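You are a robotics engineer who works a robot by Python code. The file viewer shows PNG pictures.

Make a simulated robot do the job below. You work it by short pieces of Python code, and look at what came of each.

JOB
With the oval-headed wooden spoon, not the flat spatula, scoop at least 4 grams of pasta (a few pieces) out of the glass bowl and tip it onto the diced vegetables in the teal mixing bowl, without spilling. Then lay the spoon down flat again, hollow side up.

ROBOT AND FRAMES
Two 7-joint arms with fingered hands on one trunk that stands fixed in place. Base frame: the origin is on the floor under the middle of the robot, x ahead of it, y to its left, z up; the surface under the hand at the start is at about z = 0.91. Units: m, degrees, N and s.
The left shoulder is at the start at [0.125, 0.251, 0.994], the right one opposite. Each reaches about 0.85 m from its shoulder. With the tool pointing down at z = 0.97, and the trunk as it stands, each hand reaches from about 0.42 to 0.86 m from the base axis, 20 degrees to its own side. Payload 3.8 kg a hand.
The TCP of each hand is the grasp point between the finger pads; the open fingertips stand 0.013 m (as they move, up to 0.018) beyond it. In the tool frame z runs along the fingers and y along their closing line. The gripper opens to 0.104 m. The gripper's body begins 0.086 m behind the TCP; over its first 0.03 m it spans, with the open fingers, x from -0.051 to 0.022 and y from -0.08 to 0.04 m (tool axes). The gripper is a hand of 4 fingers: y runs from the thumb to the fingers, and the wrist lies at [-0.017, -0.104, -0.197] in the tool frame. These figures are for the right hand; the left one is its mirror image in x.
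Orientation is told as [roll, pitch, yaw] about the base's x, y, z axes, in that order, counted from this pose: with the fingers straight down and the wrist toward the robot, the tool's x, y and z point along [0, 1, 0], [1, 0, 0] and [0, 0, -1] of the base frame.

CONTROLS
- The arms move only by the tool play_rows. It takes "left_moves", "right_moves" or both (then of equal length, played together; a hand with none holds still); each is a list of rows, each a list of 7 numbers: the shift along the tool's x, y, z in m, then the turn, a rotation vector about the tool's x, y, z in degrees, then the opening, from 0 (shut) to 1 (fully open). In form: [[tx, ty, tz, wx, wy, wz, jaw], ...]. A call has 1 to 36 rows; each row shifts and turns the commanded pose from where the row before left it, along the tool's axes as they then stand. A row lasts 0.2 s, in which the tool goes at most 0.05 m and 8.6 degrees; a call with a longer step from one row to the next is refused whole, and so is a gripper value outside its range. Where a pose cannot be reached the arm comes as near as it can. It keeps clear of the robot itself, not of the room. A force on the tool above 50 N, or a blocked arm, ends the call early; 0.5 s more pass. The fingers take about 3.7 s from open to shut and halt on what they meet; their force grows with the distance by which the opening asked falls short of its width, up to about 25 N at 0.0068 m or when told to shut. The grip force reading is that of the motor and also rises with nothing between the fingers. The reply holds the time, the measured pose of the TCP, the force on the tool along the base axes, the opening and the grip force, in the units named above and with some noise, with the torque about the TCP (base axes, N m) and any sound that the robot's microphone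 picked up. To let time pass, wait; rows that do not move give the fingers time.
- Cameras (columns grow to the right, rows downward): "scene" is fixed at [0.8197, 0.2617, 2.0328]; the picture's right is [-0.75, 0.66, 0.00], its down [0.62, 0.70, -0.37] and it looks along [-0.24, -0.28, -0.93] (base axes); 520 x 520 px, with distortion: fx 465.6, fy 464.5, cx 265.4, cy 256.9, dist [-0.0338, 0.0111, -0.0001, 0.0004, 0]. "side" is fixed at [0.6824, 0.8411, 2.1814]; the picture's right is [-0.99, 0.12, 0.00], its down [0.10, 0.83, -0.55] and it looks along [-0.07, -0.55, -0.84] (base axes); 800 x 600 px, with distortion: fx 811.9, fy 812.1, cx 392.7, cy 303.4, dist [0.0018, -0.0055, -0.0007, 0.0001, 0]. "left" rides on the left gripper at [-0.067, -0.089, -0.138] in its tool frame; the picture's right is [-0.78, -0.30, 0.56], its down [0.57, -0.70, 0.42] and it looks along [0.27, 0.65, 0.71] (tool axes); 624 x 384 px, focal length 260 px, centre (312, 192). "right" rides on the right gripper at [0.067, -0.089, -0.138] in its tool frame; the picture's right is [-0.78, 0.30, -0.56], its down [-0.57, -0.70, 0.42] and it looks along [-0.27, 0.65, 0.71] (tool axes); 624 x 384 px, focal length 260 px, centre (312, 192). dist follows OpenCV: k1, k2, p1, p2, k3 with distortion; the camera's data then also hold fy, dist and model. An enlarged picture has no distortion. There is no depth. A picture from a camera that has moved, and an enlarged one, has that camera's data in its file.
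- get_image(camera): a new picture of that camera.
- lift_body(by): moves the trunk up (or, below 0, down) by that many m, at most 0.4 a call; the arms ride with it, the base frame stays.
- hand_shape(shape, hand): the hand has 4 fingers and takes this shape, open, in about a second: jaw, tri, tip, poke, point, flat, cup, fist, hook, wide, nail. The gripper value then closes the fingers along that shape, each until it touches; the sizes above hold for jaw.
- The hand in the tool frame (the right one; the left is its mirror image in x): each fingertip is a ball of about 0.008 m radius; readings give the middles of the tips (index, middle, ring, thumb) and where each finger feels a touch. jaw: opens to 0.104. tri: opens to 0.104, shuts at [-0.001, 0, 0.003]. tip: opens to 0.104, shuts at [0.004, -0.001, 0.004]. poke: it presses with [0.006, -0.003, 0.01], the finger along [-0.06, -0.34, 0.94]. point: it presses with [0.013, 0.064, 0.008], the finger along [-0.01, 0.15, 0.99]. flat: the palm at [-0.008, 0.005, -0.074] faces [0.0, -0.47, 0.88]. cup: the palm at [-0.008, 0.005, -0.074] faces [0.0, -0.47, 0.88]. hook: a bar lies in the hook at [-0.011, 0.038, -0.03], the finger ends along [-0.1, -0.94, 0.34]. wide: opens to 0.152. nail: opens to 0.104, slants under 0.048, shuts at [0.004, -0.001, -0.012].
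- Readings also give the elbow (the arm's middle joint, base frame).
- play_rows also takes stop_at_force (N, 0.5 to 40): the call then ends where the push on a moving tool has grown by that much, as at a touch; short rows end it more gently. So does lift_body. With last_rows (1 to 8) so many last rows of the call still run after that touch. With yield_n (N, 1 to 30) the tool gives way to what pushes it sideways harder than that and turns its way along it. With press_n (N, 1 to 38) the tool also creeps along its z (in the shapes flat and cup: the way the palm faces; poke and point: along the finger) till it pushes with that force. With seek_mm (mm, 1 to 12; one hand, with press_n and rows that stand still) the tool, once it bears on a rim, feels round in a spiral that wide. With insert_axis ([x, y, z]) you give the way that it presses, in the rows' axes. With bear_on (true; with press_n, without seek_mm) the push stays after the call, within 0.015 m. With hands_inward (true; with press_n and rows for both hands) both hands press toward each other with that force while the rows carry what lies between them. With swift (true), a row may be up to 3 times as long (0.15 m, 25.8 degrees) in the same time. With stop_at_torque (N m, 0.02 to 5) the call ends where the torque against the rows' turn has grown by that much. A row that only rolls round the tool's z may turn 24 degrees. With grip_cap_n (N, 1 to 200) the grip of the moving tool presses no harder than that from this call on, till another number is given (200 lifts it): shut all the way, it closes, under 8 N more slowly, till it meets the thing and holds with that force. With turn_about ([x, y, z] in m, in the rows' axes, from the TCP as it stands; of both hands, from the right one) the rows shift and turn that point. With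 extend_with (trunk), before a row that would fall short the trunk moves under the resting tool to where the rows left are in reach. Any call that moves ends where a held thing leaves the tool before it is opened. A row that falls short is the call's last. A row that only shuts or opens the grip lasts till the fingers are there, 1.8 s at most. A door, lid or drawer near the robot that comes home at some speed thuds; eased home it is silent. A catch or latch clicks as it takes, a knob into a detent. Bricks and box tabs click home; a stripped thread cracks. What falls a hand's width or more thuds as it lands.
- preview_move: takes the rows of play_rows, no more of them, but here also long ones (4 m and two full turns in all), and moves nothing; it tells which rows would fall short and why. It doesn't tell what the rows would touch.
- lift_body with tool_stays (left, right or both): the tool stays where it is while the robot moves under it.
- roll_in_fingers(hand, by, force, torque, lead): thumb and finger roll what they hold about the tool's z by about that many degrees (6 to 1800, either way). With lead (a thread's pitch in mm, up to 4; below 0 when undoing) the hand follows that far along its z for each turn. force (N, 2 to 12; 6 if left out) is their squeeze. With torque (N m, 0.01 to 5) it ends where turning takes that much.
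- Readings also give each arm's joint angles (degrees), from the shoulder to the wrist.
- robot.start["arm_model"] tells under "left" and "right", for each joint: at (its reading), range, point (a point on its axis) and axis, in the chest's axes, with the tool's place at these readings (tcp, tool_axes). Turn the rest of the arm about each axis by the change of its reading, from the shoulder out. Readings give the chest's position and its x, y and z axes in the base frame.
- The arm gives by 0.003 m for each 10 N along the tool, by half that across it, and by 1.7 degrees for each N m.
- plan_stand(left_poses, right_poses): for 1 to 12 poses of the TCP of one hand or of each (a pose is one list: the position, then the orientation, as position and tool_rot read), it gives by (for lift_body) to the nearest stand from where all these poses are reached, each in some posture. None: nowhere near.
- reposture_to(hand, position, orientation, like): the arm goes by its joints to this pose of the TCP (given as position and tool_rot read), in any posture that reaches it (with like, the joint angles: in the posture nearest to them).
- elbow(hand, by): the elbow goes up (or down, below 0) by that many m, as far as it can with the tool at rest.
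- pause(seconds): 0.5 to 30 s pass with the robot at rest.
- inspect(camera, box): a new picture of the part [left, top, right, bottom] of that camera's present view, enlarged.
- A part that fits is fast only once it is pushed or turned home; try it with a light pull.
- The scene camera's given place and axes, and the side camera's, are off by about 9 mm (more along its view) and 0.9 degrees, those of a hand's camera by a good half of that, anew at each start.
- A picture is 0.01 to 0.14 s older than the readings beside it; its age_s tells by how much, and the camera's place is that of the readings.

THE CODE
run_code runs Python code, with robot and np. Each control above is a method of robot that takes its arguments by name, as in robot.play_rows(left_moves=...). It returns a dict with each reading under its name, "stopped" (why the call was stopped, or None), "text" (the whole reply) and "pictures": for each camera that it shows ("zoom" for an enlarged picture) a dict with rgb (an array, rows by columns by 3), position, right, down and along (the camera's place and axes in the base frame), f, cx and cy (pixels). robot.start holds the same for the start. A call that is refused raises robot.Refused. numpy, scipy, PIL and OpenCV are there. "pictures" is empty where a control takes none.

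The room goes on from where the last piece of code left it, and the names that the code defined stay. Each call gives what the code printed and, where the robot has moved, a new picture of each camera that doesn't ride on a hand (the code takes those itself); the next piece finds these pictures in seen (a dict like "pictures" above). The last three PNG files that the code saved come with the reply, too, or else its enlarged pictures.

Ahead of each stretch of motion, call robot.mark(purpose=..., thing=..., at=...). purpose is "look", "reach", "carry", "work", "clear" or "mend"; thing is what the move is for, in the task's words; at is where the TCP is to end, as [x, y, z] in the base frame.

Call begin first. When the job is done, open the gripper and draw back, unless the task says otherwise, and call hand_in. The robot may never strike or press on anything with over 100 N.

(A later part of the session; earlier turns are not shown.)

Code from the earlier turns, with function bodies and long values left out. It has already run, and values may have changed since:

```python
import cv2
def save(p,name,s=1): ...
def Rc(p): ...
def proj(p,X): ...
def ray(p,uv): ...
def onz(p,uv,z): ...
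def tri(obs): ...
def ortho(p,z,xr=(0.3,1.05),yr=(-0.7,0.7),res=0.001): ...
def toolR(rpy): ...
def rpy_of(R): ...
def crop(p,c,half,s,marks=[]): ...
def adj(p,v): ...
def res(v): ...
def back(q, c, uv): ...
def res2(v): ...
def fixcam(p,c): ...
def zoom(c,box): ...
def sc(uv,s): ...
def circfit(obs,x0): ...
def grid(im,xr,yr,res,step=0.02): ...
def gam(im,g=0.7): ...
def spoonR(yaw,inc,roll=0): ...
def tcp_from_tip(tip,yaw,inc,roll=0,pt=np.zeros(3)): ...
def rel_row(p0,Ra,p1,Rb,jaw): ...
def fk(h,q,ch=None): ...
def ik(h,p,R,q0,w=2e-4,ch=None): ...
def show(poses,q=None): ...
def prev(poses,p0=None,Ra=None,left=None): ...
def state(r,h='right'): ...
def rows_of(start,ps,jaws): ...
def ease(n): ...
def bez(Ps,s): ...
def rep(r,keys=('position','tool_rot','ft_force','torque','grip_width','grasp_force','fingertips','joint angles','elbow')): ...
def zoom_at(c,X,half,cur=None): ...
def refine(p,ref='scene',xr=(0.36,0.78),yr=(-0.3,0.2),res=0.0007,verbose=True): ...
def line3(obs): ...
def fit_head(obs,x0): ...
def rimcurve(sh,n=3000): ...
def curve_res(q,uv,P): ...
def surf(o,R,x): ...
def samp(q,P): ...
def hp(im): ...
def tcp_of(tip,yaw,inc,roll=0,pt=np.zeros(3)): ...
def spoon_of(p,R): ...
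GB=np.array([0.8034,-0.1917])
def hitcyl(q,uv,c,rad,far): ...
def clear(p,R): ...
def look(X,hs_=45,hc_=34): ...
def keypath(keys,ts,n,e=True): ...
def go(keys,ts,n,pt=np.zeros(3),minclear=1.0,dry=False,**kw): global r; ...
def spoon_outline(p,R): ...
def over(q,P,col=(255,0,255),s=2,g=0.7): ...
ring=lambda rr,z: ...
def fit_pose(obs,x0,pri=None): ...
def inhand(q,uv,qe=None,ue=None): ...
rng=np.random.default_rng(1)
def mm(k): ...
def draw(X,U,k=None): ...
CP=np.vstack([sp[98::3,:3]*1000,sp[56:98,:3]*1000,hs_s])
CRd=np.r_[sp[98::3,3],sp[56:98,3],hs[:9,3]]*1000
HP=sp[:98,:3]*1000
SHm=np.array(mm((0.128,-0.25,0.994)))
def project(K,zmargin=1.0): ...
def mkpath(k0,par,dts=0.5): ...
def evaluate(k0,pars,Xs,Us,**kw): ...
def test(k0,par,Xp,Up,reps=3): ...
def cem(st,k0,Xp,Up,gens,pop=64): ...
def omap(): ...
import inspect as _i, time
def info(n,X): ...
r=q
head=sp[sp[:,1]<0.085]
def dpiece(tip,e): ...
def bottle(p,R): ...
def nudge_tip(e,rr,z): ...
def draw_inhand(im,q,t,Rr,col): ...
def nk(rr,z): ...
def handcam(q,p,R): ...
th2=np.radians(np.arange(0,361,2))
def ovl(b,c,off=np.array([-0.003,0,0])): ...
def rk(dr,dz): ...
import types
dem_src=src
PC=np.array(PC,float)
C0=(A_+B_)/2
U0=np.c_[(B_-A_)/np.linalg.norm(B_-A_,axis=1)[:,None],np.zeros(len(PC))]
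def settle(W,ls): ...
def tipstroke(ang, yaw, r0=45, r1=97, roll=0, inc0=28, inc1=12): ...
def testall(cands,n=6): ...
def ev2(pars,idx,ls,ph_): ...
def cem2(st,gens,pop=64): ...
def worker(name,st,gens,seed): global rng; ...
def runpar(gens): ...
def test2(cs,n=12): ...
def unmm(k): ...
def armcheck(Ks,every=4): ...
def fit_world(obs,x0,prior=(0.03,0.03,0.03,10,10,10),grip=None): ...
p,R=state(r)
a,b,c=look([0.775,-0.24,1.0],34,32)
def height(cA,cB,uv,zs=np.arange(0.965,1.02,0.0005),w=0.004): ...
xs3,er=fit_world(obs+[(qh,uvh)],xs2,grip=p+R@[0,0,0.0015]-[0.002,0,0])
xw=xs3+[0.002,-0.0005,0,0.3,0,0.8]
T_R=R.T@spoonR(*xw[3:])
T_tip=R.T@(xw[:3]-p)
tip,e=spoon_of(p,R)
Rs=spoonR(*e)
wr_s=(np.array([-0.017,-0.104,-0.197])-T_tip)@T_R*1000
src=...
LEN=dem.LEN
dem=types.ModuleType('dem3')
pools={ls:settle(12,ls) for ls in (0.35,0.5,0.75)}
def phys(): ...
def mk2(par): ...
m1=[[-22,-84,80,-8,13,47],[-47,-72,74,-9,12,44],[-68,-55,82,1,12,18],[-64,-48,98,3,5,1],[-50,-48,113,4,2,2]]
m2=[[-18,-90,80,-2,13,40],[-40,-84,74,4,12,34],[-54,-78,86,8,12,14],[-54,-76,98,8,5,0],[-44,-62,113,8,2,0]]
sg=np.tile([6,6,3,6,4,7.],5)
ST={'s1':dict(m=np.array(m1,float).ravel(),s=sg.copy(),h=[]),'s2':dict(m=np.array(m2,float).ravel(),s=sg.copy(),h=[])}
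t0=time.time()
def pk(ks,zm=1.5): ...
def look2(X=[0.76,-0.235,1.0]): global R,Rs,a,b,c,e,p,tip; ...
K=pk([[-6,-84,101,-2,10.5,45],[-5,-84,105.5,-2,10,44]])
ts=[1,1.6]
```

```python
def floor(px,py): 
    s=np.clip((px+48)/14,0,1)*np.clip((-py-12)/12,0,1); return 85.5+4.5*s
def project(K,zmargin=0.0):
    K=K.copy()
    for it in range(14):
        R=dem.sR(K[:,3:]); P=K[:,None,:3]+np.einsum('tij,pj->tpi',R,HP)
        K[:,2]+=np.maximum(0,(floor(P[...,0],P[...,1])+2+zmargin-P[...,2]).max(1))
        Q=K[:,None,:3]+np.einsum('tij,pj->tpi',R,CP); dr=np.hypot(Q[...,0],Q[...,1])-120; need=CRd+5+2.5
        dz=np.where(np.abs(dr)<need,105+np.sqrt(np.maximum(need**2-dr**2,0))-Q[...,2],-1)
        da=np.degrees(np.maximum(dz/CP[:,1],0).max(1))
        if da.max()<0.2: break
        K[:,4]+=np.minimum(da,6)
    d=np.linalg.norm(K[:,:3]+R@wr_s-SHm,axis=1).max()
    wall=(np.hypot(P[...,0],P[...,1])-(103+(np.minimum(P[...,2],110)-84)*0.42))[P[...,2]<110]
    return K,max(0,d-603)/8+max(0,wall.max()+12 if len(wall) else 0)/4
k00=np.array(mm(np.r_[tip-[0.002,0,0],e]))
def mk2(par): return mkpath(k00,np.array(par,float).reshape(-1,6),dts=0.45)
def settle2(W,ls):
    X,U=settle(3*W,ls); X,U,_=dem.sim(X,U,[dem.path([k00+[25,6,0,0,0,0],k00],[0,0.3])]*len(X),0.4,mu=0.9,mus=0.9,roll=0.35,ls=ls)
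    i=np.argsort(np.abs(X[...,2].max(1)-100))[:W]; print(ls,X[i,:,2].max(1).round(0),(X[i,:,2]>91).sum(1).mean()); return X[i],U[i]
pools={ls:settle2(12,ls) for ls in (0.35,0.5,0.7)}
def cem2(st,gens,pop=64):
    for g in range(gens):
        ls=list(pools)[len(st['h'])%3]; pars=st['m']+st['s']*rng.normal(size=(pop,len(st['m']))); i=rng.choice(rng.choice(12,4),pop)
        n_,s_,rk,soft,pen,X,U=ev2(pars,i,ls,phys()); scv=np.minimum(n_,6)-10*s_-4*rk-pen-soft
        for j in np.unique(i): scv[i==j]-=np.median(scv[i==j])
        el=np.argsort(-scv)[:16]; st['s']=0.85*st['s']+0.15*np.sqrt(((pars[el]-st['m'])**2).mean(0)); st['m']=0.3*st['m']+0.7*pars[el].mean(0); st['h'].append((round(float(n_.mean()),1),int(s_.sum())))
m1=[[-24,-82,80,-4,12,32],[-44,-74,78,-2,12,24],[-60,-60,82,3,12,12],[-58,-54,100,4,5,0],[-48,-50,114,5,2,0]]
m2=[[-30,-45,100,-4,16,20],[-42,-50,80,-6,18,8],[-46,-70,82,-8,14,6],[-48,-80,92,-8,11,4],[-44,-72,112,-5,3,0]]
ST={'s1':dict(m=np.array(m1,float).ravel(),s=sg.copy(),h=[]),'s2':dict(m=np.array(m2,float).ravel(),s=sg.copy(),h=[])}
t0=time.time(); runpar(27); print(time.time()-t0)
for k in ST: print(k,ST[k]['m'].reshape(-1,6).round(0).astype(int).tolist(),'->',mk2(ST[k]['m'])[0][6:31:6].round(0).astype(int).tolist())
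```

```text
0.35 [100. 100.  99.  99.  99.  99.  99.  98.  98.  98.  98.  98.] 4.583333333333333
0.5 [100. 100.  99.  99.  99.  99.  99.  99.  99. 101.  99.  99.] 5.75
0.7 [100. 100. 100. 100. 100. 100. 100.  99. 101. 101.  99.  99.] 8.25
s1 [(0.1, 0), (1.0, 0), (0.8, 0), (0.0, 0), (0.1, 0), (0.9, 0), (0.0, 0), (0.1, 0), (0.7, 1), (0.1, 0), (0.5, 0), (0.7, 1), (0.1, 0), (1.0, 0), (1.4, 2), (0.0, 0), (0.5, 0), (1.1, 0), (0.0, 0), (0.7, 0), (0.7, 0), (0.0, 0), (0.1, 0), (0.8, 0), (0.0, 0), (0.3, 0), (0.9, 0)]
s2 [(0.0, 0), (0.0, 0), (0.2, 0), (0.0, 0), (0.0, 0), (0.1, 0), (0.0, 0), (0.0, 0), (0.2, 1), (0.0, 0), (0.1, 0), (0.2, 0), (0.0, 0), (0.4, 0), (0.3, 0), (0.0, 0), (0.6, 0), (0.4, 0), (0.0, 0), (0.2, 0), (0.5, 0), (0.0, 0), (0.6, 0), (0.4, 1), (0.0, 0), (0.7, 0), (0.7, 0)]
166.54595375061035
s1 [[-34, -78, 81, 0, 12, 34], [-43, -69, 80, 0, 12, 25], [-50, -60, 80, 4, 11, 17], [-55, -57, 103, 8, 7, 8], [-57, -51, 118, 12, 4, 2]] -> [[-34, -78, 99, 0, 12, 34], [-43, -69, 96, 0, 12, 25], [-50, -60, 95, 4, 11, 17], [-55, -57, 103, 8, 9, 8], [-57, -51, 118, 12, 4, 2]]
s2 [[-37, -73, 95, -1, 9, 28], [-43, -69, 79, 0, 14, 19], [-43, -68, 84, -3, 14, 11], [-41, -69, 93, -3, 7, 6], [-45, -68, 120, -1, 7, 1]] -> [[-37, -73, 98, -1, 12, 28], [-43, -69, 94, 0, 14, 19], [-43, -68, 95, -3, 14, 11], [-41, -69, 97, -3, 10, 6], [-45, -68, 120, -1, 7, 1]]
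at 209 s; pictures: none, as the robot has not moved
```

```python
src4=src.replace("DT=5e-4; K=F(9e4); KT=F(4e4); CN=F(60.)","DT=2e-4; K=F(5.6e5); KT=F(2.5e5); CN=F(150.)")
src4=src4.replace("    for st in range(ns):","    global PK; FS=np.zeros((3,W)); PK=np.zeros((2,W))\n    for st in range(ns):")
src4=src4.replace("        fa=np.concatenate","        if st%10==0:\n            FS+=0.05*(np.array([np.bincount(sw,f[k,n3:],W) for k in range(3)])/GRAV-FS); ax=FS[0]*R[1]+FS[1]*R[4]+FS[2]*R[7]; PK=np.maximum(PK,[np.sqrt(np.maximum(dot(FS,FS)-ax*ax,0)),np.abs(ax)])\n        fa=np.concatenate")
dem3=dem; dem4=types.ModuleType('dem4'); exec(src4,dem4.__dict__); dem4.LEN=LEN
def floor(px,py): return dem.bed(px,py)[0]+1
def mk2(par):
    P_=np.array(par,float).reshape(-1,6).copy(); return mkpath(project(P_[:1].copy(),zmargin=14)[0][0],P_[1:],dts=0.45)
cs={'A':[[22,-80,80,0,13,47],[18,-82,80,0,13,47],[-14,-88,80,-3,12,44],[-44,-80,78,4,12,36],[-58,-68,83,8,11,12],[-54,-64,98,8,4,0],[-46,-56,113,10,2,0]],
'A2':[[22,-66,80,0,13,47],[18,-68,80,0,13,47],[-18,-68,80,-2,12,46],[-48,-62,78,2,12,40],[-68,-50,82,6,11,16],[-64,-48,98,8,4,0],[-52,-46,113,10,2,0]],
'B':[[-28,-62,80,-4,13,47],[-30,-64,80,-4,13,47],[-44,-66,80,-2,12,44],[-58,-60,78,2,12,34],[-69,-52,82,6,11,14],[-64,-48,98,8,4,0],[-52,-46,113,10,2,0]],
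'C':[[-16,-20,80,-4,30,5],[-16,-28,80,-4,25,5],[-20,-55,80,-6,20,5],[-24,-78,78,-8,16,5],[-26,-92,84,-8,13,5],[-26,-92,98,-8,6,3],[-24,-80,113,-5,2,0]],
'D':[[-44,-20,80,-4,30,10],[-44,-30,80,-4,25,10],[-46,-50,80,-6,20,10],[-48,-68,78,-8,16,10],[-51,-80,84,-8,13,8],[-51,-80,98,-8,6,3],[-44,-70,113,-5,2,0]],
'E':[[10,-35,80,0,22,35],[6,-42,80,0,20,35],[-14,-60,80,-2,17,34],[-32,-76,78,-2,14,28],[-46,-82,84,0,13,12],[-46,-80,98,0,6,2],[-40,-70,113,0,2,0]]}
def test3(cs,n=6):
    global dem
    dem=dem4; out={k:[] for k in cs}
    try:
        for ls,ph_ in [(0.35,dict(mu=0.9,mus=0.9,roll=0.38,th=2.2)),(0.55,dict(mu=0.9,mus=0.9,roll=0.35,th=2.2)),(0.7,dict(mu=0.9,mus=0.9,roll=0.35,th=2.2))]:
            ls=min(pools,key=lambda l:abs(l-ls))
            n_,s_,rk,soft,pen,X,U=ev2([cs[k] for k in cs for _ in range(n)],np.tile(np.arange(n),len(cs)),ls,ph_)
            for j,k in enumerate(cs): sl=slice(j*n,j*n+n); out[k].append((float(n_[sl].mean().round(1)),int(s_[sl].sum()+rk[sl].sum()),np.median(dem.PK[:,sl],axis=1).round().astype(int).tolist()))
    finally: dem=dem3
    for j,k in enumerate(cs): print(k,out[k],'pen %.2f'%pen[j*n])
t0=time.time(); test3(cs); print(time.time()-t0)
```

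```text
A [(3.7, 3, [788, 232]), (4.1, 3, [831, 216]), (4.3, 3, [488, 91])] pen 1.45
A2 [(1.7, 14, [1164, 157]), (2.6, 2, [807, 124]), (4.7, 2, [587, 99])] pen 1.02
B [(0.4, 6, [1101, 345]), (1.0, 3, [1269, 565]), (1.9, 3, [1434, 641])] pen 1.41
C [(1.5, 6, [1324, 1220]), (1.0, 6, [1246, 1188]), (1.9, 7, [1079, 939])] pen 1.15
D [(0.5, 1, [555, 1151]), (0.5, 0, [474, 988]), (1.0, 1, [304, 395])] pen 1.61
E [(1.0, 11, [1222, 832]), (1.6, 11, [1029, 710]), (4.3, 4, [535, 370])] pen 1.57
42.78911089897156
at 209 s; pictures: none, as the robot has not moved
```

```python
src5=src.replace("DT=5e-4; K=F(9e4); KT=F(4e4); CN=F(60.)","DT=3e-4; K=F(6e5); KT=F(2.5e5); CN=F(260.)")
src5=src5.replace("    for st in range(ns):\n        R=RR[st]; O=OO[st]","    global PK; D=np.zeros((3,W),F); DV=np.zeros((3,W),F); PK=np.zeros((2,W)); KS_=F(5*GRAV); MS=F(25.); CS=F(2500.)\n    for st in range(ns):\n        R=RR[st]; O=OO[st]+D")
src5=src5.replace("tk(VV[st],sw)","tk(VV[st]+DV,sw)").replace("if st%25==0:","if st%35==0:")
src5=src5.replace("        fa=np.concatenate","        ax=R[[1,4,7]]; da=dot(D,ax); DV+=(-np.array([np.bincount(sw,f[k,n3:],W) for k in range(3)],F)-KS_*(D+15*ax*da)-CS*DV)*F(DT/25); D+=DV*F(DT)\n        if st%20==0: PK=np.maximum(PK,[np.sqrt(dot(D,D)),np.abs(da)*16])\n        fa=np.concatenate")
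dem=types.ModuleType('dem5'); exec(src5,dem.__dict__); dem.LEN=LEN; dem5=dem
dem=dem3; pools={ls:settle2(12,ls) for ls in (0.6,0.65,0.7)}; dem=dem5
src5=src5.replace("if ls<0.6:","if ls<0.4:"); exec(src5,dem.__dict__); dem.LEN=LEN
pools={ls:dem.sim(*pools[l0],[lambda t:np.tile([0,0,300.,0,0,0],(len(t),1))]*12,0.3,mu=0.9,roll=0.38,ls=ls)[:2] for ls,l0 in[(0.52,0.6),(0.6,0.65),(0.68,0.7)]}
def phys(): return dict(mu=rng.uniform(0.62,1.0),mus=rng.uniform(0.65,1.0),roll=rng.uniform(0.28,0.42),th=rng.uniform(1.8,2.4))
def test3(cs,n=6):
    out={k:[] for k in cs}
    for ls,ph_ in zip(pools,[dict(mu=0.8,mus=0.8,roll=0.38,th=2.1),dict(mu=0.95,mus=0.95,roll=0.35,th=2.2),dict(mu=0.7,mus=0.8,roll=0.35,th=2.0)]):
        n_,s_,rk,soft,pen,X,U=ev2([cs[k] for k in cs for _ in range(n)],np.tile(np.arange(n),len(cs)),ls,ph_)
        for j,k in enumerate(cs): sl=slice(j*n,j*n+n); out[k].append((float(n_[sl].mean().round(1)),int(s_[sl].sum()+rk[sl].sum()),np.median(dem.PK[:,sl],axis=1).round().astype(int).tolist()))
    for j,k in enumerate(cs): print(k,out[k],'pen %.2f'%pen[j*n])
cs['T']=[[-62,-25,80,25,25,0],[-62,-32,80,25,22,0],[-46,-60,80,30,18,0],[-22,-82,78,32,15,0],[4,-92,84,30,13,0],[14,-94,98,28,6,3],[10,-80,113,28,2,0]]
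cs['V']=[[-85,10,80,-5,35,10],[-85,0,80,0,32,10],[-78,-35,80,8,24,8],[-55,-72,78,15,17,5],[-25,-90,84,18,13,3],[-15,-92,98,18,6,2],[-14,-78,113,18,2,0]]
t0=time.time(); test3(cs); print(time.time()-t0)
```

```text
0.6 [100. 100. 100.  99. 101.  99.  99.  99.  99.  99. 101. 101.] 6.5
0.65 [100. 100. 100. 101.  99.  99. 101.  99.  99. 101.  99.  99.] 6.583333333333333
0.7 [100. 100. 101. 101.  99. 101.  99.  99.  99.  99.  99.  99.] 7.75
A [(1.9, 0, [16, 8]), (2.0, 0, [19, 9]), (2.0, 1, [13, 8])] pen 1.45
A2 [(0.4, 0, [13, 5]), (0.2, 0, [18, 9]), (0.5, 0, [17, 8])] pen 1.02
B [(0.2, 0, [13, 8]), (0.0, 0, [15, 14]), (0.0, 0, [16, 10])] pen 1.41
C [(0.4, 0, [12, 23]), (0.7, 0, [14, 33]), (0.4, 1, [9, 35])] pen 1.15
D [(0.0, 1, [12, 37]), (0.7, 4, [11, 45]), (0.5, 0, [10, 31])] pen 1.61
E [(0.5, 0, [13, 13]), (0.3, 0, [18, 23]), (0.7, 0, [15, 19])] pen 1.57
T [(0.6, 0, [9, 25]), (0.5, 0, [10, 45]), (0.7, 2, [10, 37])] pen 1.45
V [(0.0, 0, [12, 33]), (0.2, 0, [19, 49]), (0.2, 1, [12, 34])] pen 3.80
32.20137858390808
at 209 s; pictures: none, as the robot has not moved
```

```python
def phys(): return dict(mu=rng.uniform(0.55,1.0),mus=rng.uniform(0.62,1.0),roll=rng.uniform(0.25,0.42),th=rng.uniform(1.6,2.3))
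def cem2(st,gens,pop=64):
    for g in range(gens):
        ls=list(pools)[len(st['h'])%3]; nz=rng.normal(size=(pop,len(st['m'])//6,6)); nz=(nz+0.8*np.roll(nz,1,1)+0.5*rng.normal(size=(pop,1,6)))/1.37
        pars=st['m']+st['s']*nz.reshape(pop,-1); i=rng.choice(rng.choice(12,4),pop)
        n_,s_,rk,soft,pen,X,U=ev2(pars,i,ls,phys()); scv=np.minimum(n_,6)-8*s_-3*rk-0.5*pen-0.7*soft-np.maximum(dem.PK[0]-14,0)/8-np.maximum(dem.PK[1]-30,0)/20
        for j in np.unique(i): scv[i==j]-=np.median(scv[i==j])
        el=np.argsort(-scv)[:14]; st['s']=0.88*st['s']+0.12*np.sqrt(((pars[el]-st['m'])**2).mean(0)); st['m']=0.2*st['m']+0.8*pars[el].mean(0); st['h'].append((round(float(n_.mean()),1),int(s_.sum())))
sg=np.tile([7,7,3,7,5,9.],7)
cs['G']=[[20,-88,80,-5,25,65],[16,-92,80,-5,25,65],[-14,-94,80,-10,22,62],[-44,-84,78,-14,18,52],[-66,-66,80,-10,13,25],[-70,-56,96,-4,6,4],[-58,-48,113,0,2,0]]
ST={k:dict(m=np.array(cs[k],float).ravel(),s=sg.copy(),h=[]) for k in('A','G')}
t0=time.time(); runpar(18); print(time.time()-t0)
for k in ST: print(k,mk2(ST[k]['m'])[0][0:37:6].round(0).astype(int).tolist())
```

```text
A [(1.1, 2), (1.1, 3), (1.7, 9), (0.5, 0), (1.0, 2), (1.2, 4), (0.4, 1), (1.0, 1), (1.5, 1), (0.8, 4), (0.8, 0), (0.9, 3), (0.7, 2), (1.1, 7), (1.0, 7), (1.2, 1), (1.1, 3), (1.3, 10)]
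G [(1.1, 0), (1.3, 1), (1.4, 7), (0.6, 1), (1.1, 0), (1.4, 1), (0.8, 0), (1.5, 6), (1.4, 8), (0.8, 0), (1.3, 4), (1.3, 0), (1.1, 0), (1.6, 2), (1.7, 12), (1.2, 2), (1.2, 4), (1.8, 7)]
215.46736121177673
A [[18, -81, 111, -8, 12, 48], [14, -82, 97, -9, 15, 54], [-9, -92, 96, -11, 12, 50], [-37, -83, 91, 4, 13, 31], [-50, -64, 88, 7, 14, 9], [-46, -71, 95, 12, 11, 9], [-43, -56, 108, 18, 8, 4]]
G [[13, -83, 112, -1, 19, 66], [18, -78, 96, -5, 25, 63], [-3, -87, 96, -15, 17, 56], [-42, -77, 93, -19, 18, 53], [-67, -55, 89, -10, 20, 32], [-67, -49, 96, -2, 12, 1], [-66, -50, 109, 1, 7, 5]]
at 209 s; pictures: none, as the robot has not moved
```

```python
def rwall(z): return 113.6+(np.minimum(z,110)-105.5)*0.436
def wallkey(phi,gap,h,rel,tilt):
    # phi: bearing of contact; rel: 0 tip to the wall, 90 long edge to the wall; tilt: slope of the head toward the wall
    yaw=phi+90+rel; inc=np.degrees(np.arctan(np.tan(np.radians(tilt))*np.cos(np.radians(rel)))); roll=np.degrees(np.arcsin(np.sin(np.radians(tilt))*np.sin(np.radians(rel))))
    u=np.array([np.cos(np.radians(phi)),np.sin(np.radians(phi))]); k=np.array([0,0,0,yaw,inc,roll],float)
    for it in range(4):
        P=HP@spoonR(*k[3:]).T; s=P[:,:2]@u-0.436*P[:,2]; w=np.exp((s-s.max())/1.5); q=(P*w[:,None]).sum(0)/w.sum()
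        if it==0: k[:2]=u*95-q[:2]
        k[2]=(floor(k[0]+P[:,0],k[1]+P[:,1])+2+h-P[:,2]).max(); k[:2]=u*95-q[:2]
        for j in range(2): Q=k[:3]+P; k[:2]+=u*((rwall(Q[:,2])-np.hypot(Q[:,0],Q[:,1])).min()-2.2-gap)
        k[4]=project(k[None])[0][0,4]
    return k
def wallstroke(p0,p1,rel0,rel1,tilt,g0=22,g1=1,wig=False):
    f=lambda s:(p0+(p1-p0)*s); rl=lambda s:rel0+(rel1-rel0)*s
    ss=[0,0.03,0.35,0.65,0.88,1,1] if not wig else [0,0.03,1,0,0.7,0.4,0.4]
    return [wallkey(f(s),g,h,rl(s),t) for s,g,h,t in zip(ss,[g0+4,g0,(g0+2*g1)/3,g1,g1,g1+1,14],[0,0,0,0,2,12,26],[tilt,tilt,tilt,tilt*0.95,tilt*0.55,4,0])]
cs={}
for nm,(p0,p1,r0,r1) in {'fw45':(-165,-115,60,45),'fw75':(-165,-115,80,70),'fw45b':(-140,-90,45,30),'bk45':(-100,-150,30,50),'bk20':(-85,-135,0,30),'bk75':(-120,-170,70,80),'fwlong':(-175,-95,70,30)}.items():
    for tl in (30,45): cs[nm+'_%d'%tl]=wallstroke(p0,p1,r0,r1,tl)
cs['wig45']=wallstroke(-130,-110,50,35,38,g0=34,wig=True); cs['wig75']=wallstroke(-135,-115,80,65,38,g0=34,wig=True)
t0=time.time(); test3(cs); print(time.time()-t0)
```

```text
fw45_30 [(0.2, 0, [12, 46]), (0.2, 1, [13, 55]), (0.1, 3, [12, 40])] pen 2.87
fw45_45 [(0.2, 1, [15, 60]), (0.2, 0, [12, 68]), (0.5, 1, [10, 46])] pen 2.90
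fw75_30 [(0.4, 0, [15, 25]), (0.2, 1, [16, 29]), (0.4, 3, [13, 23])] pen 2.89
fw75_45 [(0.0, 1, [17, 23]), (0.4, 0, [17, 32]), (0.2, 1, [14, 26])] pen 2.94
fw45b_30 [(0.4, 0, [14, 50]), (0.2, 0, [14, 64]), (0.9, 1, [13, 53])] pen 2.83
fw45b_45 [(0.5, 0, [11, 71]), (0.2, 1, [15, 90]), (1.7, 1, [10, 68])] pen 2.86
bk45_30 [(0.0, 0, [19, 23]), (0.0, 3, [28, 29]), (0.7, 1, [28, 29])] pen 2.89
bk45_45 [(0.0, 2, [21, 42]), (0.6, 2, [30, 38]), (1.2, 5, [25, 30])] pen 2.91
bk20_30 [(0.2, 1, [33, 44]), (0.6, 1, [35, 47]), (0.3, 3, [28, 53])] pen 3.93
bk20_45 [(1.1, 1, [27, 44]), (1.3, 4, [34, 55]), (1.1, 2, [16, 17])] pen 4.89
bk75_30 [(0.0, 0, [12, 6]), (0.0, 0, [18, 12]), (0.0, 0, [20, 12])] pen 2.83
bk75_45 [(0.0, 0, [13, 8]), (0.0, 0, [18, 11]), (0.0, 0, [21, 11])] pen 2.85
fwlong_30 [(0.4, 0, [13, 61]), (0.2, 4, [14, 61]), (0.5, 3, [13, 64])] pen 2.86
fwlong_45 [(0.0, 1, [12, 89]), (0.6, 0, [11, 94]), (0.8, 1, [13, 77])] pen 2.90
wig45 [(0.7, 0, [12, 40]), (0.7, 0, [19, 45]), (0.6, 3, [14, 47])] pen 2.81
wig75 [(0.4, 0, [16, 18]), (0.5, 1, [19, 25]), (0.7, 1, [15, 17])] pen 2.79
46.86457395553589
at 209 s; pictures: none, as the robot has not moved
```

```python
Xh=[0.765,-0.266,0.995]
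ch=zoom_at('scene',Xh,24); bh=zoom_at('side',Xh,24)
save(gam(ch['rgb']),'c.png',2.2); save(gam(bh['rgb'])[60:480],'b.png',1.6)
```

```text
at 212 s; pictures: c.png, b.png
```

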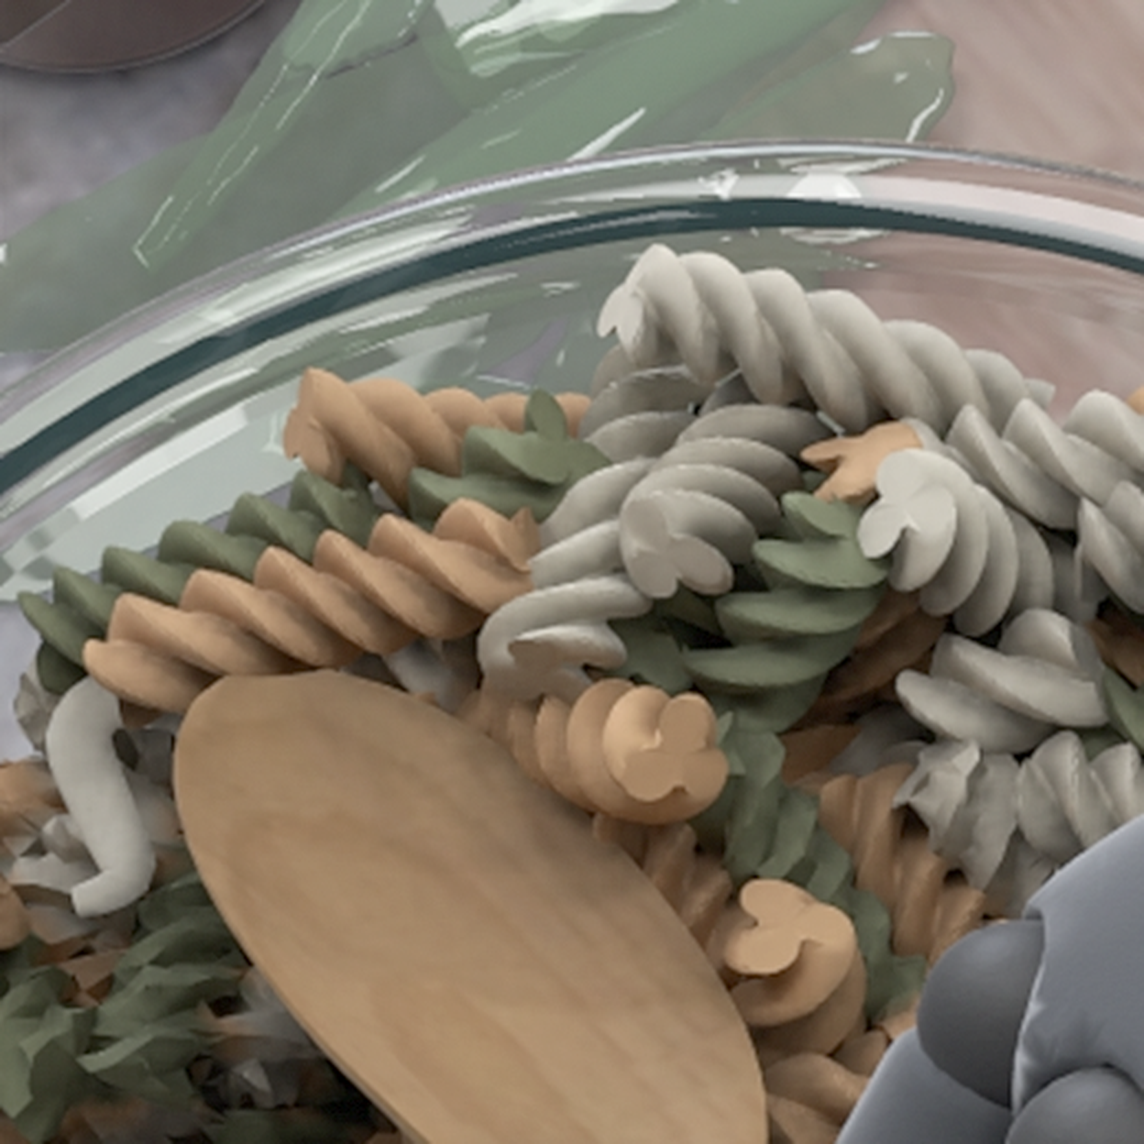

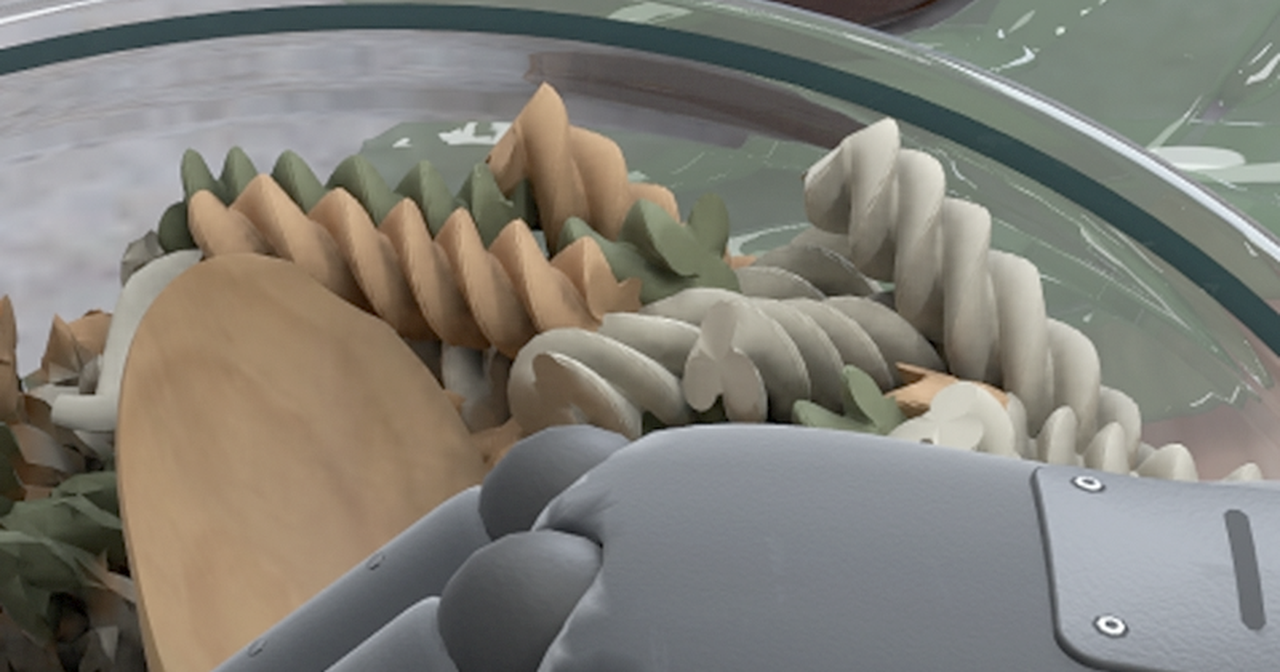

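```python
for n,uv in [('1a',(165,660)),('1m',(310,605)),('1b',(470,560)),('5a',(90,600)),('5m',(200,560)),('5b',(320,510)),('6a',(340,425)),('6b',(450,420)),('gs',(510,465)),('7a',(545,650)),('7m',(590,530)),('7b',(630,420)),('12a',(675,550)),('12b',(760,440)),('13a',(660,300)),('13m',(830,355)),('13b',(980,390)),('sq',(95,780)),('8',(430,670))]:
    s_,X=height(ch,bh,sc(uv,2.2),w=0.003); print(n,round(s_,2),(X*1000).round().astype(int),'r%.0f'%(np.linalg.norm(X[:2]-GB)*1000),end='; ')
```

```text
1a 0.95 [ 803 -283 1006] r91; 1m 0.95 [ 789 -280 1003] r90; 1b 0.96 [ 774 -272 1005] r86; 5a 0.32 [ 805 -298  997] r106; 5m 0.53 [ 794 -292 1002] r100; 5b 0.73 [ 782 -288 1003] r98; 6a 0.94 [ 775 -296 1000] r108; 6b 0.88 [ 766 -292  994] r107; gs 0.92 [ 765 -280 1002] r96; 7a 0.87 [ 774 -258 1008] r72; 7m 0.74 [ 763 -268 1003] r87; 7b 0.83 [ 753 -278  998] r100; 12a 0.83 [ 758 -259 1006] r81; 12b 0.9 [ 744 -267 1000] r95; 13a 0.82 [ 742 -294  985] r119; 13m 0.94 [ 734 -269 1001] r104; 13b 0.69 [ 724 -258  997] r104; sq 0.69 [ 816 -270 1019] r79; 8 0.94 [ 784 -270  995] r81;
at 212 s; pictures: none, as the robot has not moved
```

```python
def ck(ks): return [np.r_[k[0]+0.002,k[1:]] for k in np.array(ks,float)]
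def lowest(k): P=np.array(k[:3])+head[:,:3]@spoonR(*k[3:]).T; return (P[P[:,2].argmin()]-[0.002,0,0.002]).round(4)
K=ck([(0.788,-0.258,1.001,-3,19,32),(0.777,-0.249,0.9945,-5,27,14),(0.774,-0.258,0.993,-6,26,9),(0.772,-0.270,0.9935,-6,23,7)]); ts=[1,2,2.7,3.5]
print([lowest(k) for k in K])
robot.mark(purpose='work',thing='pasta in the glass bowl',at=[float(x) for x in tcp_of(K[-1][:3],*K[-1][3:])[0]])
ps=go(K,ts,14,minclear=1); look2()
```

```text
[array([ 0.7827, -0.2468,  0.9918]), array([ 0.7716, -0.244 ,  0.988 ]), array([ 0.7717, -0.2535,  0.9868]), array([ 0.7695, -0.2657,  0.9872])]
clear [ 28.8 170.3  16.2 164.5]
rows 14 max step 0.0076 m 6.67 deg
every row is in reach
stopped None clock 215.5
clock: 215.5
right_position: [0.7884, -0.1047, 1.0619]
right_tool_rot: [30.8, -9.2, -11.1]
right_ft_force: [0.5, 1.0, -0.4]
right_torque: [-0.05, 0.0, 0.08]
right_grip_width: 0.0049
right_grasp_force: 19.9
right_shape: jaw
right_fingertips: [[0.0078, 0.0097, 0.0041], [-0.0105, 0.0112, 0.0034], [-0.0299, 0.0124, 0.0003], [0.0006, -0.0123, 0.0028]]
right_touch: [[0.0084, 0.0054, 0.0043], [-0.0108, 0.0051, 0.0032], [-0.0293, 0.0056, 0.0], [0.0001, -0.0058, 0.0026]]
right_joint angles: [117.6, 23.1, -67.4, 64.8, 66.9, -68.1, 61.3]
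right_elbow: [0.4238, -0.3501, 1.0661]
right joints allow a turn about the tool's z of: [50.0, -70.0]
trunk travel left (down, up): [-0.149, 0.607]
chest position: [0.111, 0.0015, 0.9968]
(array([ 0.7732, -0.2697,  0.9943]), array([-6.0955, 23.0479,  7.1784]))
at 216 s; pictures: scene, side, a.png
```

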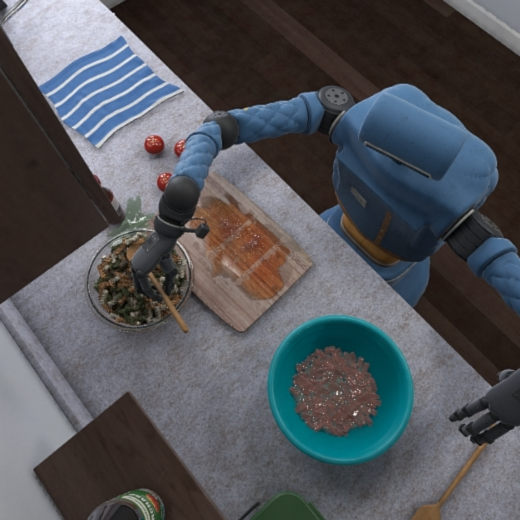

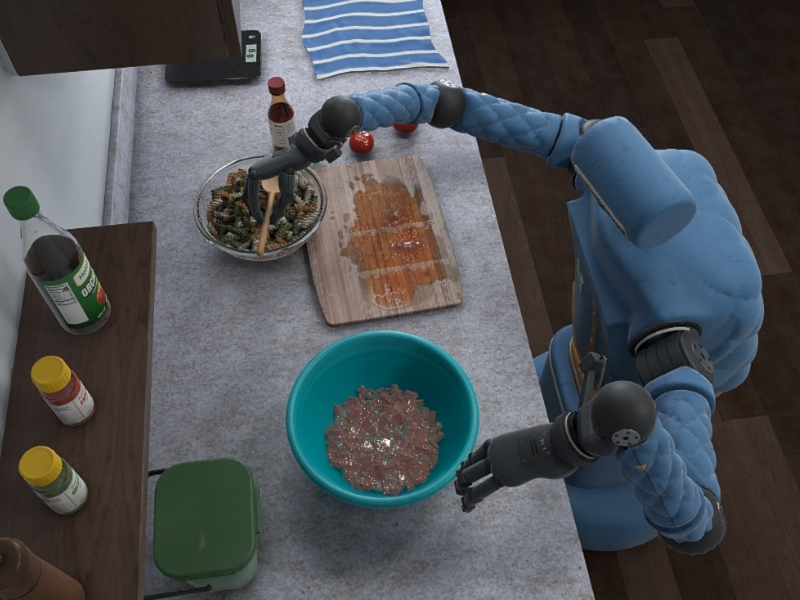

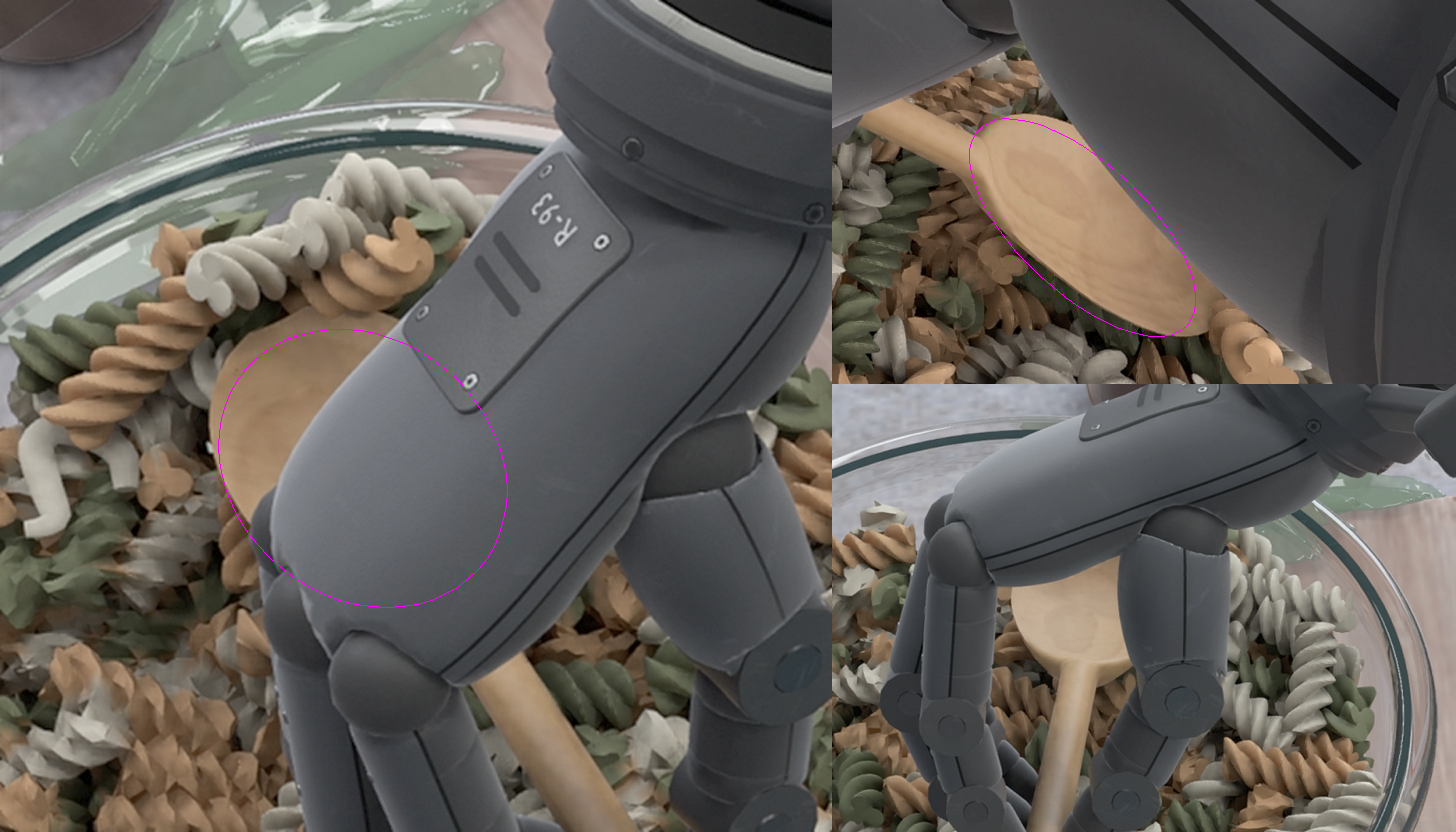

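```python
ch=zoom_at('scene',[0.768,-0.275,0.998],22); I=cv2.resize(gam(ch['rgb']),None,fx=2,fy=2,interpolation=cv2.INTER_CUBIC)
for rr,z,col in[(0.1145,1.009,(255,0,0)),(0.109,0.995,(255,255,0))]:
    u=proj(ch,np.c_[GB[0]+rr*np.cos(th2),GB[1]+rr*np.sin(th2),th2*0+z]); cv2.polylines(I,[np.round((u+0.5)*2).astype(np.int32)],False,col,1)
save(I,'c.png')
a2=zoom('right',[470,310,590,384]); save(gam(a2['rgb']),'a.png',1.3)
```

```text
at 220 s; pictures: c.png, a.png
```

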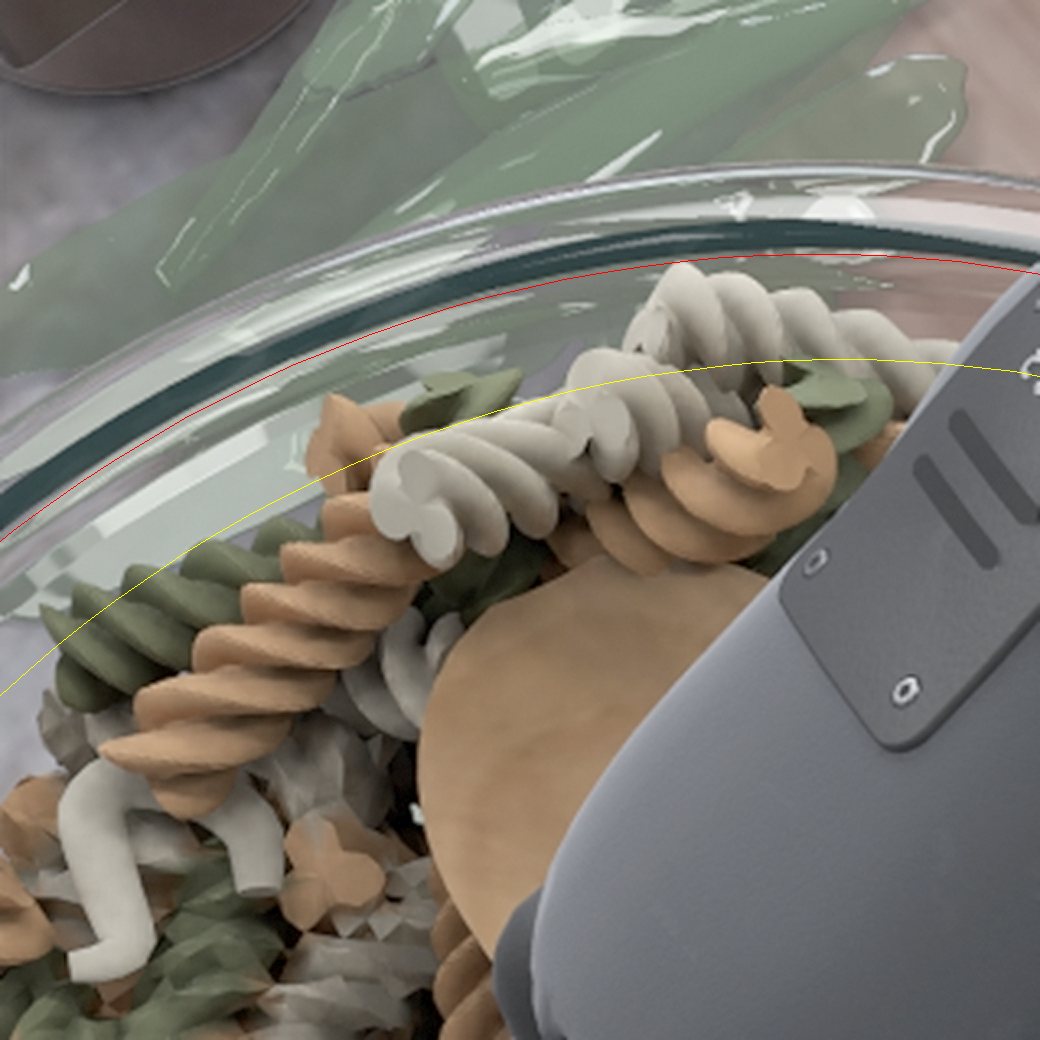

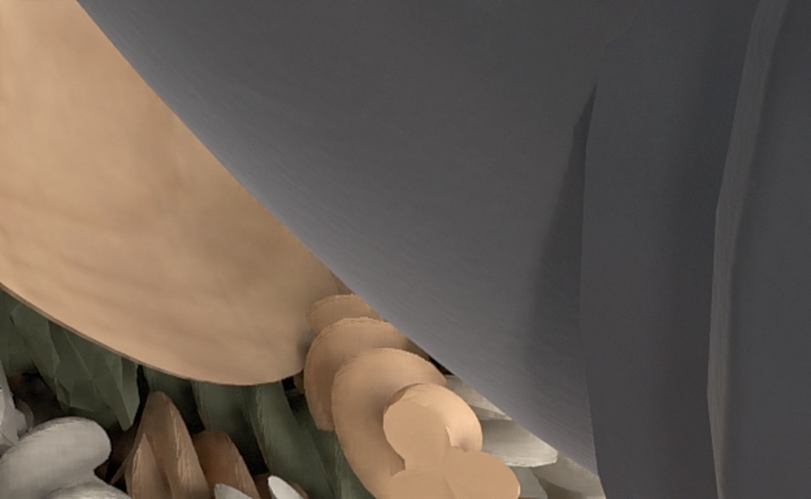

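```python
K=ck([(0.769,-0.274,0.9945,0,20,7),(0.765,-0.278,0.996,7,17,7)]); ts=[1,2]
robot.mark(purpose='work',thing='pasta in the glass bowl',at=[float(x) for x in tcp_of(K[-1][:3],*K[-1][3:])[0]])
ps=go(K,ts,8,minclear=1,stop_at_force=4); look2([0.762,-0.25,1.0])
```

```text
clear [ 20.2 151.4  21.7 240.1]
rows 8 max step 0.0076 m 2.26 deg
every row is in reach
stopped None clock 222.0
clock: 222.0
right_position: [0.7442, -0.1065, 1.0461]
right_tool_rot: [24.7, -9.5, 3.1]
right_ft_force: [0.6, 1.0, 0.6]
right_torque: [0.02, -0.05, 0.1]
right_grip_width: 0.0048
right_grasp_force: 20.1
right_shape: jaw
right_fingertips: [[0.0078, 0.0097, 0.0041], [-0.0105, 0.0112, 0.0034], [-0.0304, 0.0122, 0.0008], [0.0006, -0.0123, 0.0028]]
right_touch: [[0.0083, 0.0054, 0.0037], [-0.0109, 0.0061, 0.003], [-0.031, 0.0071, 0.001], [-0.0004, -0.0055, 0.0031]]
right_joint angles: [115.6, 28.7, -66.3, 73.9, 74.6, -69.5, 49.1]
right_elbow: [0.4154, -0.3812, 1.053]
right joints allow a turn about the tool's z of: [70.0, -70.0]
trunk travel left (down, up): [-0.149, 0.607]
chest position: [0.1107, 0.0003, 0.9999]
(array([ 0.7677, -0.2768,  0.9962]), array([ 7.0501, 17.024 ,  6.9964]))
at 222 s; pictures: scene, side, a.png
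```

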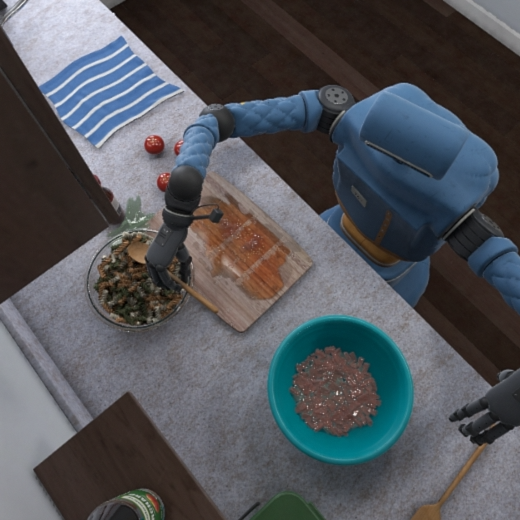

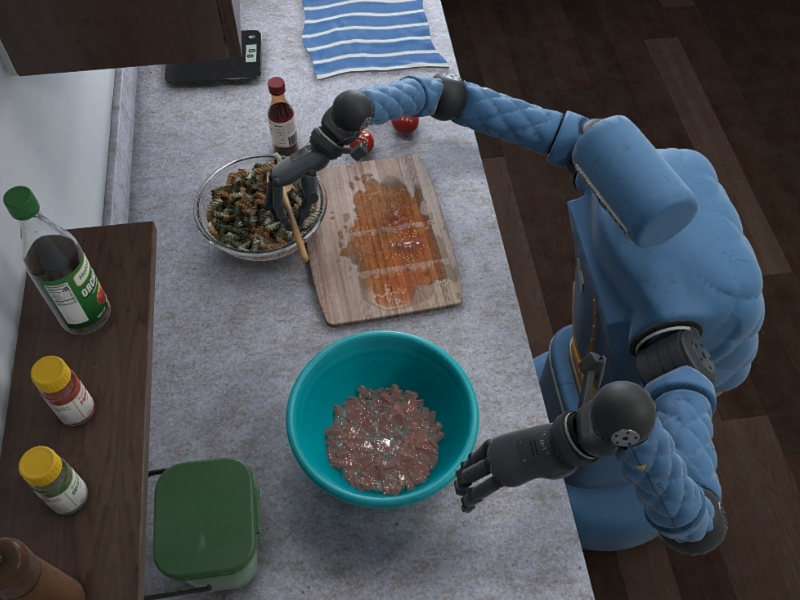

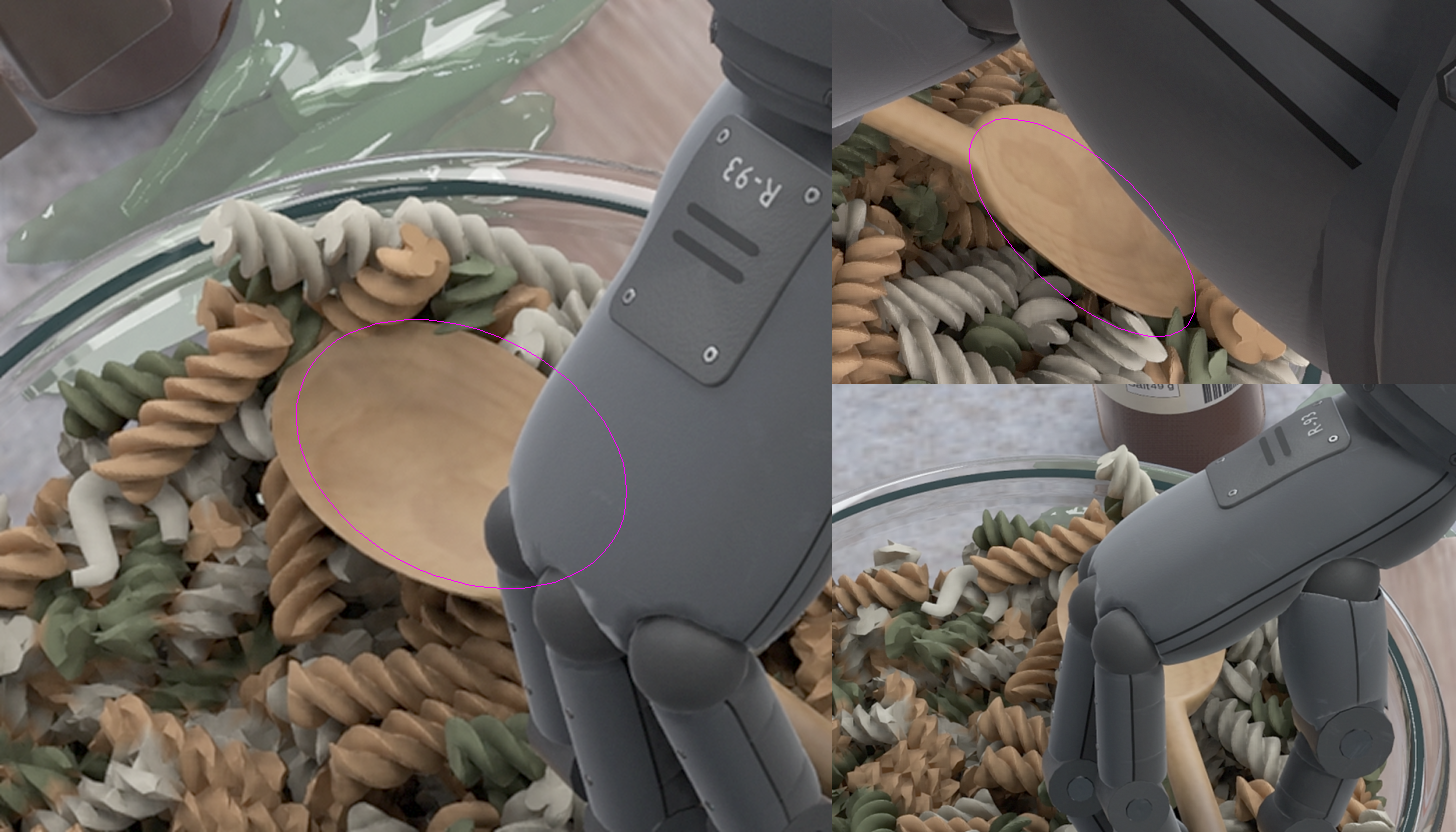

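```python
ch=zoom_at('scene',[0.765,-0.272,1.0],22); I=cv2.resize(gam(ch['rgb']),None,fx=2,fy=2,interpolation=cv2.INTER_CUBIC)
for rr,z,col in[(0.1145,1.009,(255,0,0)),(0.109,0.995,(255,255,0))]:
    u=proj(ch,np.c_[GB[0]+rr*np.cos(th2),GB[1]+rr*np.sin(th2),th2*0+z]); cv2.polylines(I,[np.round((u+0.5)*2).astype(np.int32)],False,col,1)
save(I,'c.png')
a2=zoom('right',[420,270,605,384]); save(gam(a2['rgb']),'a.png',2)
bh=zoom_at('side',[0.775,-0.285,1.005],14); save(gam(bh['rgb']),'b.png',0.75)
```

```text
at 227 s; pictures: c.png, a.png, b.png
```

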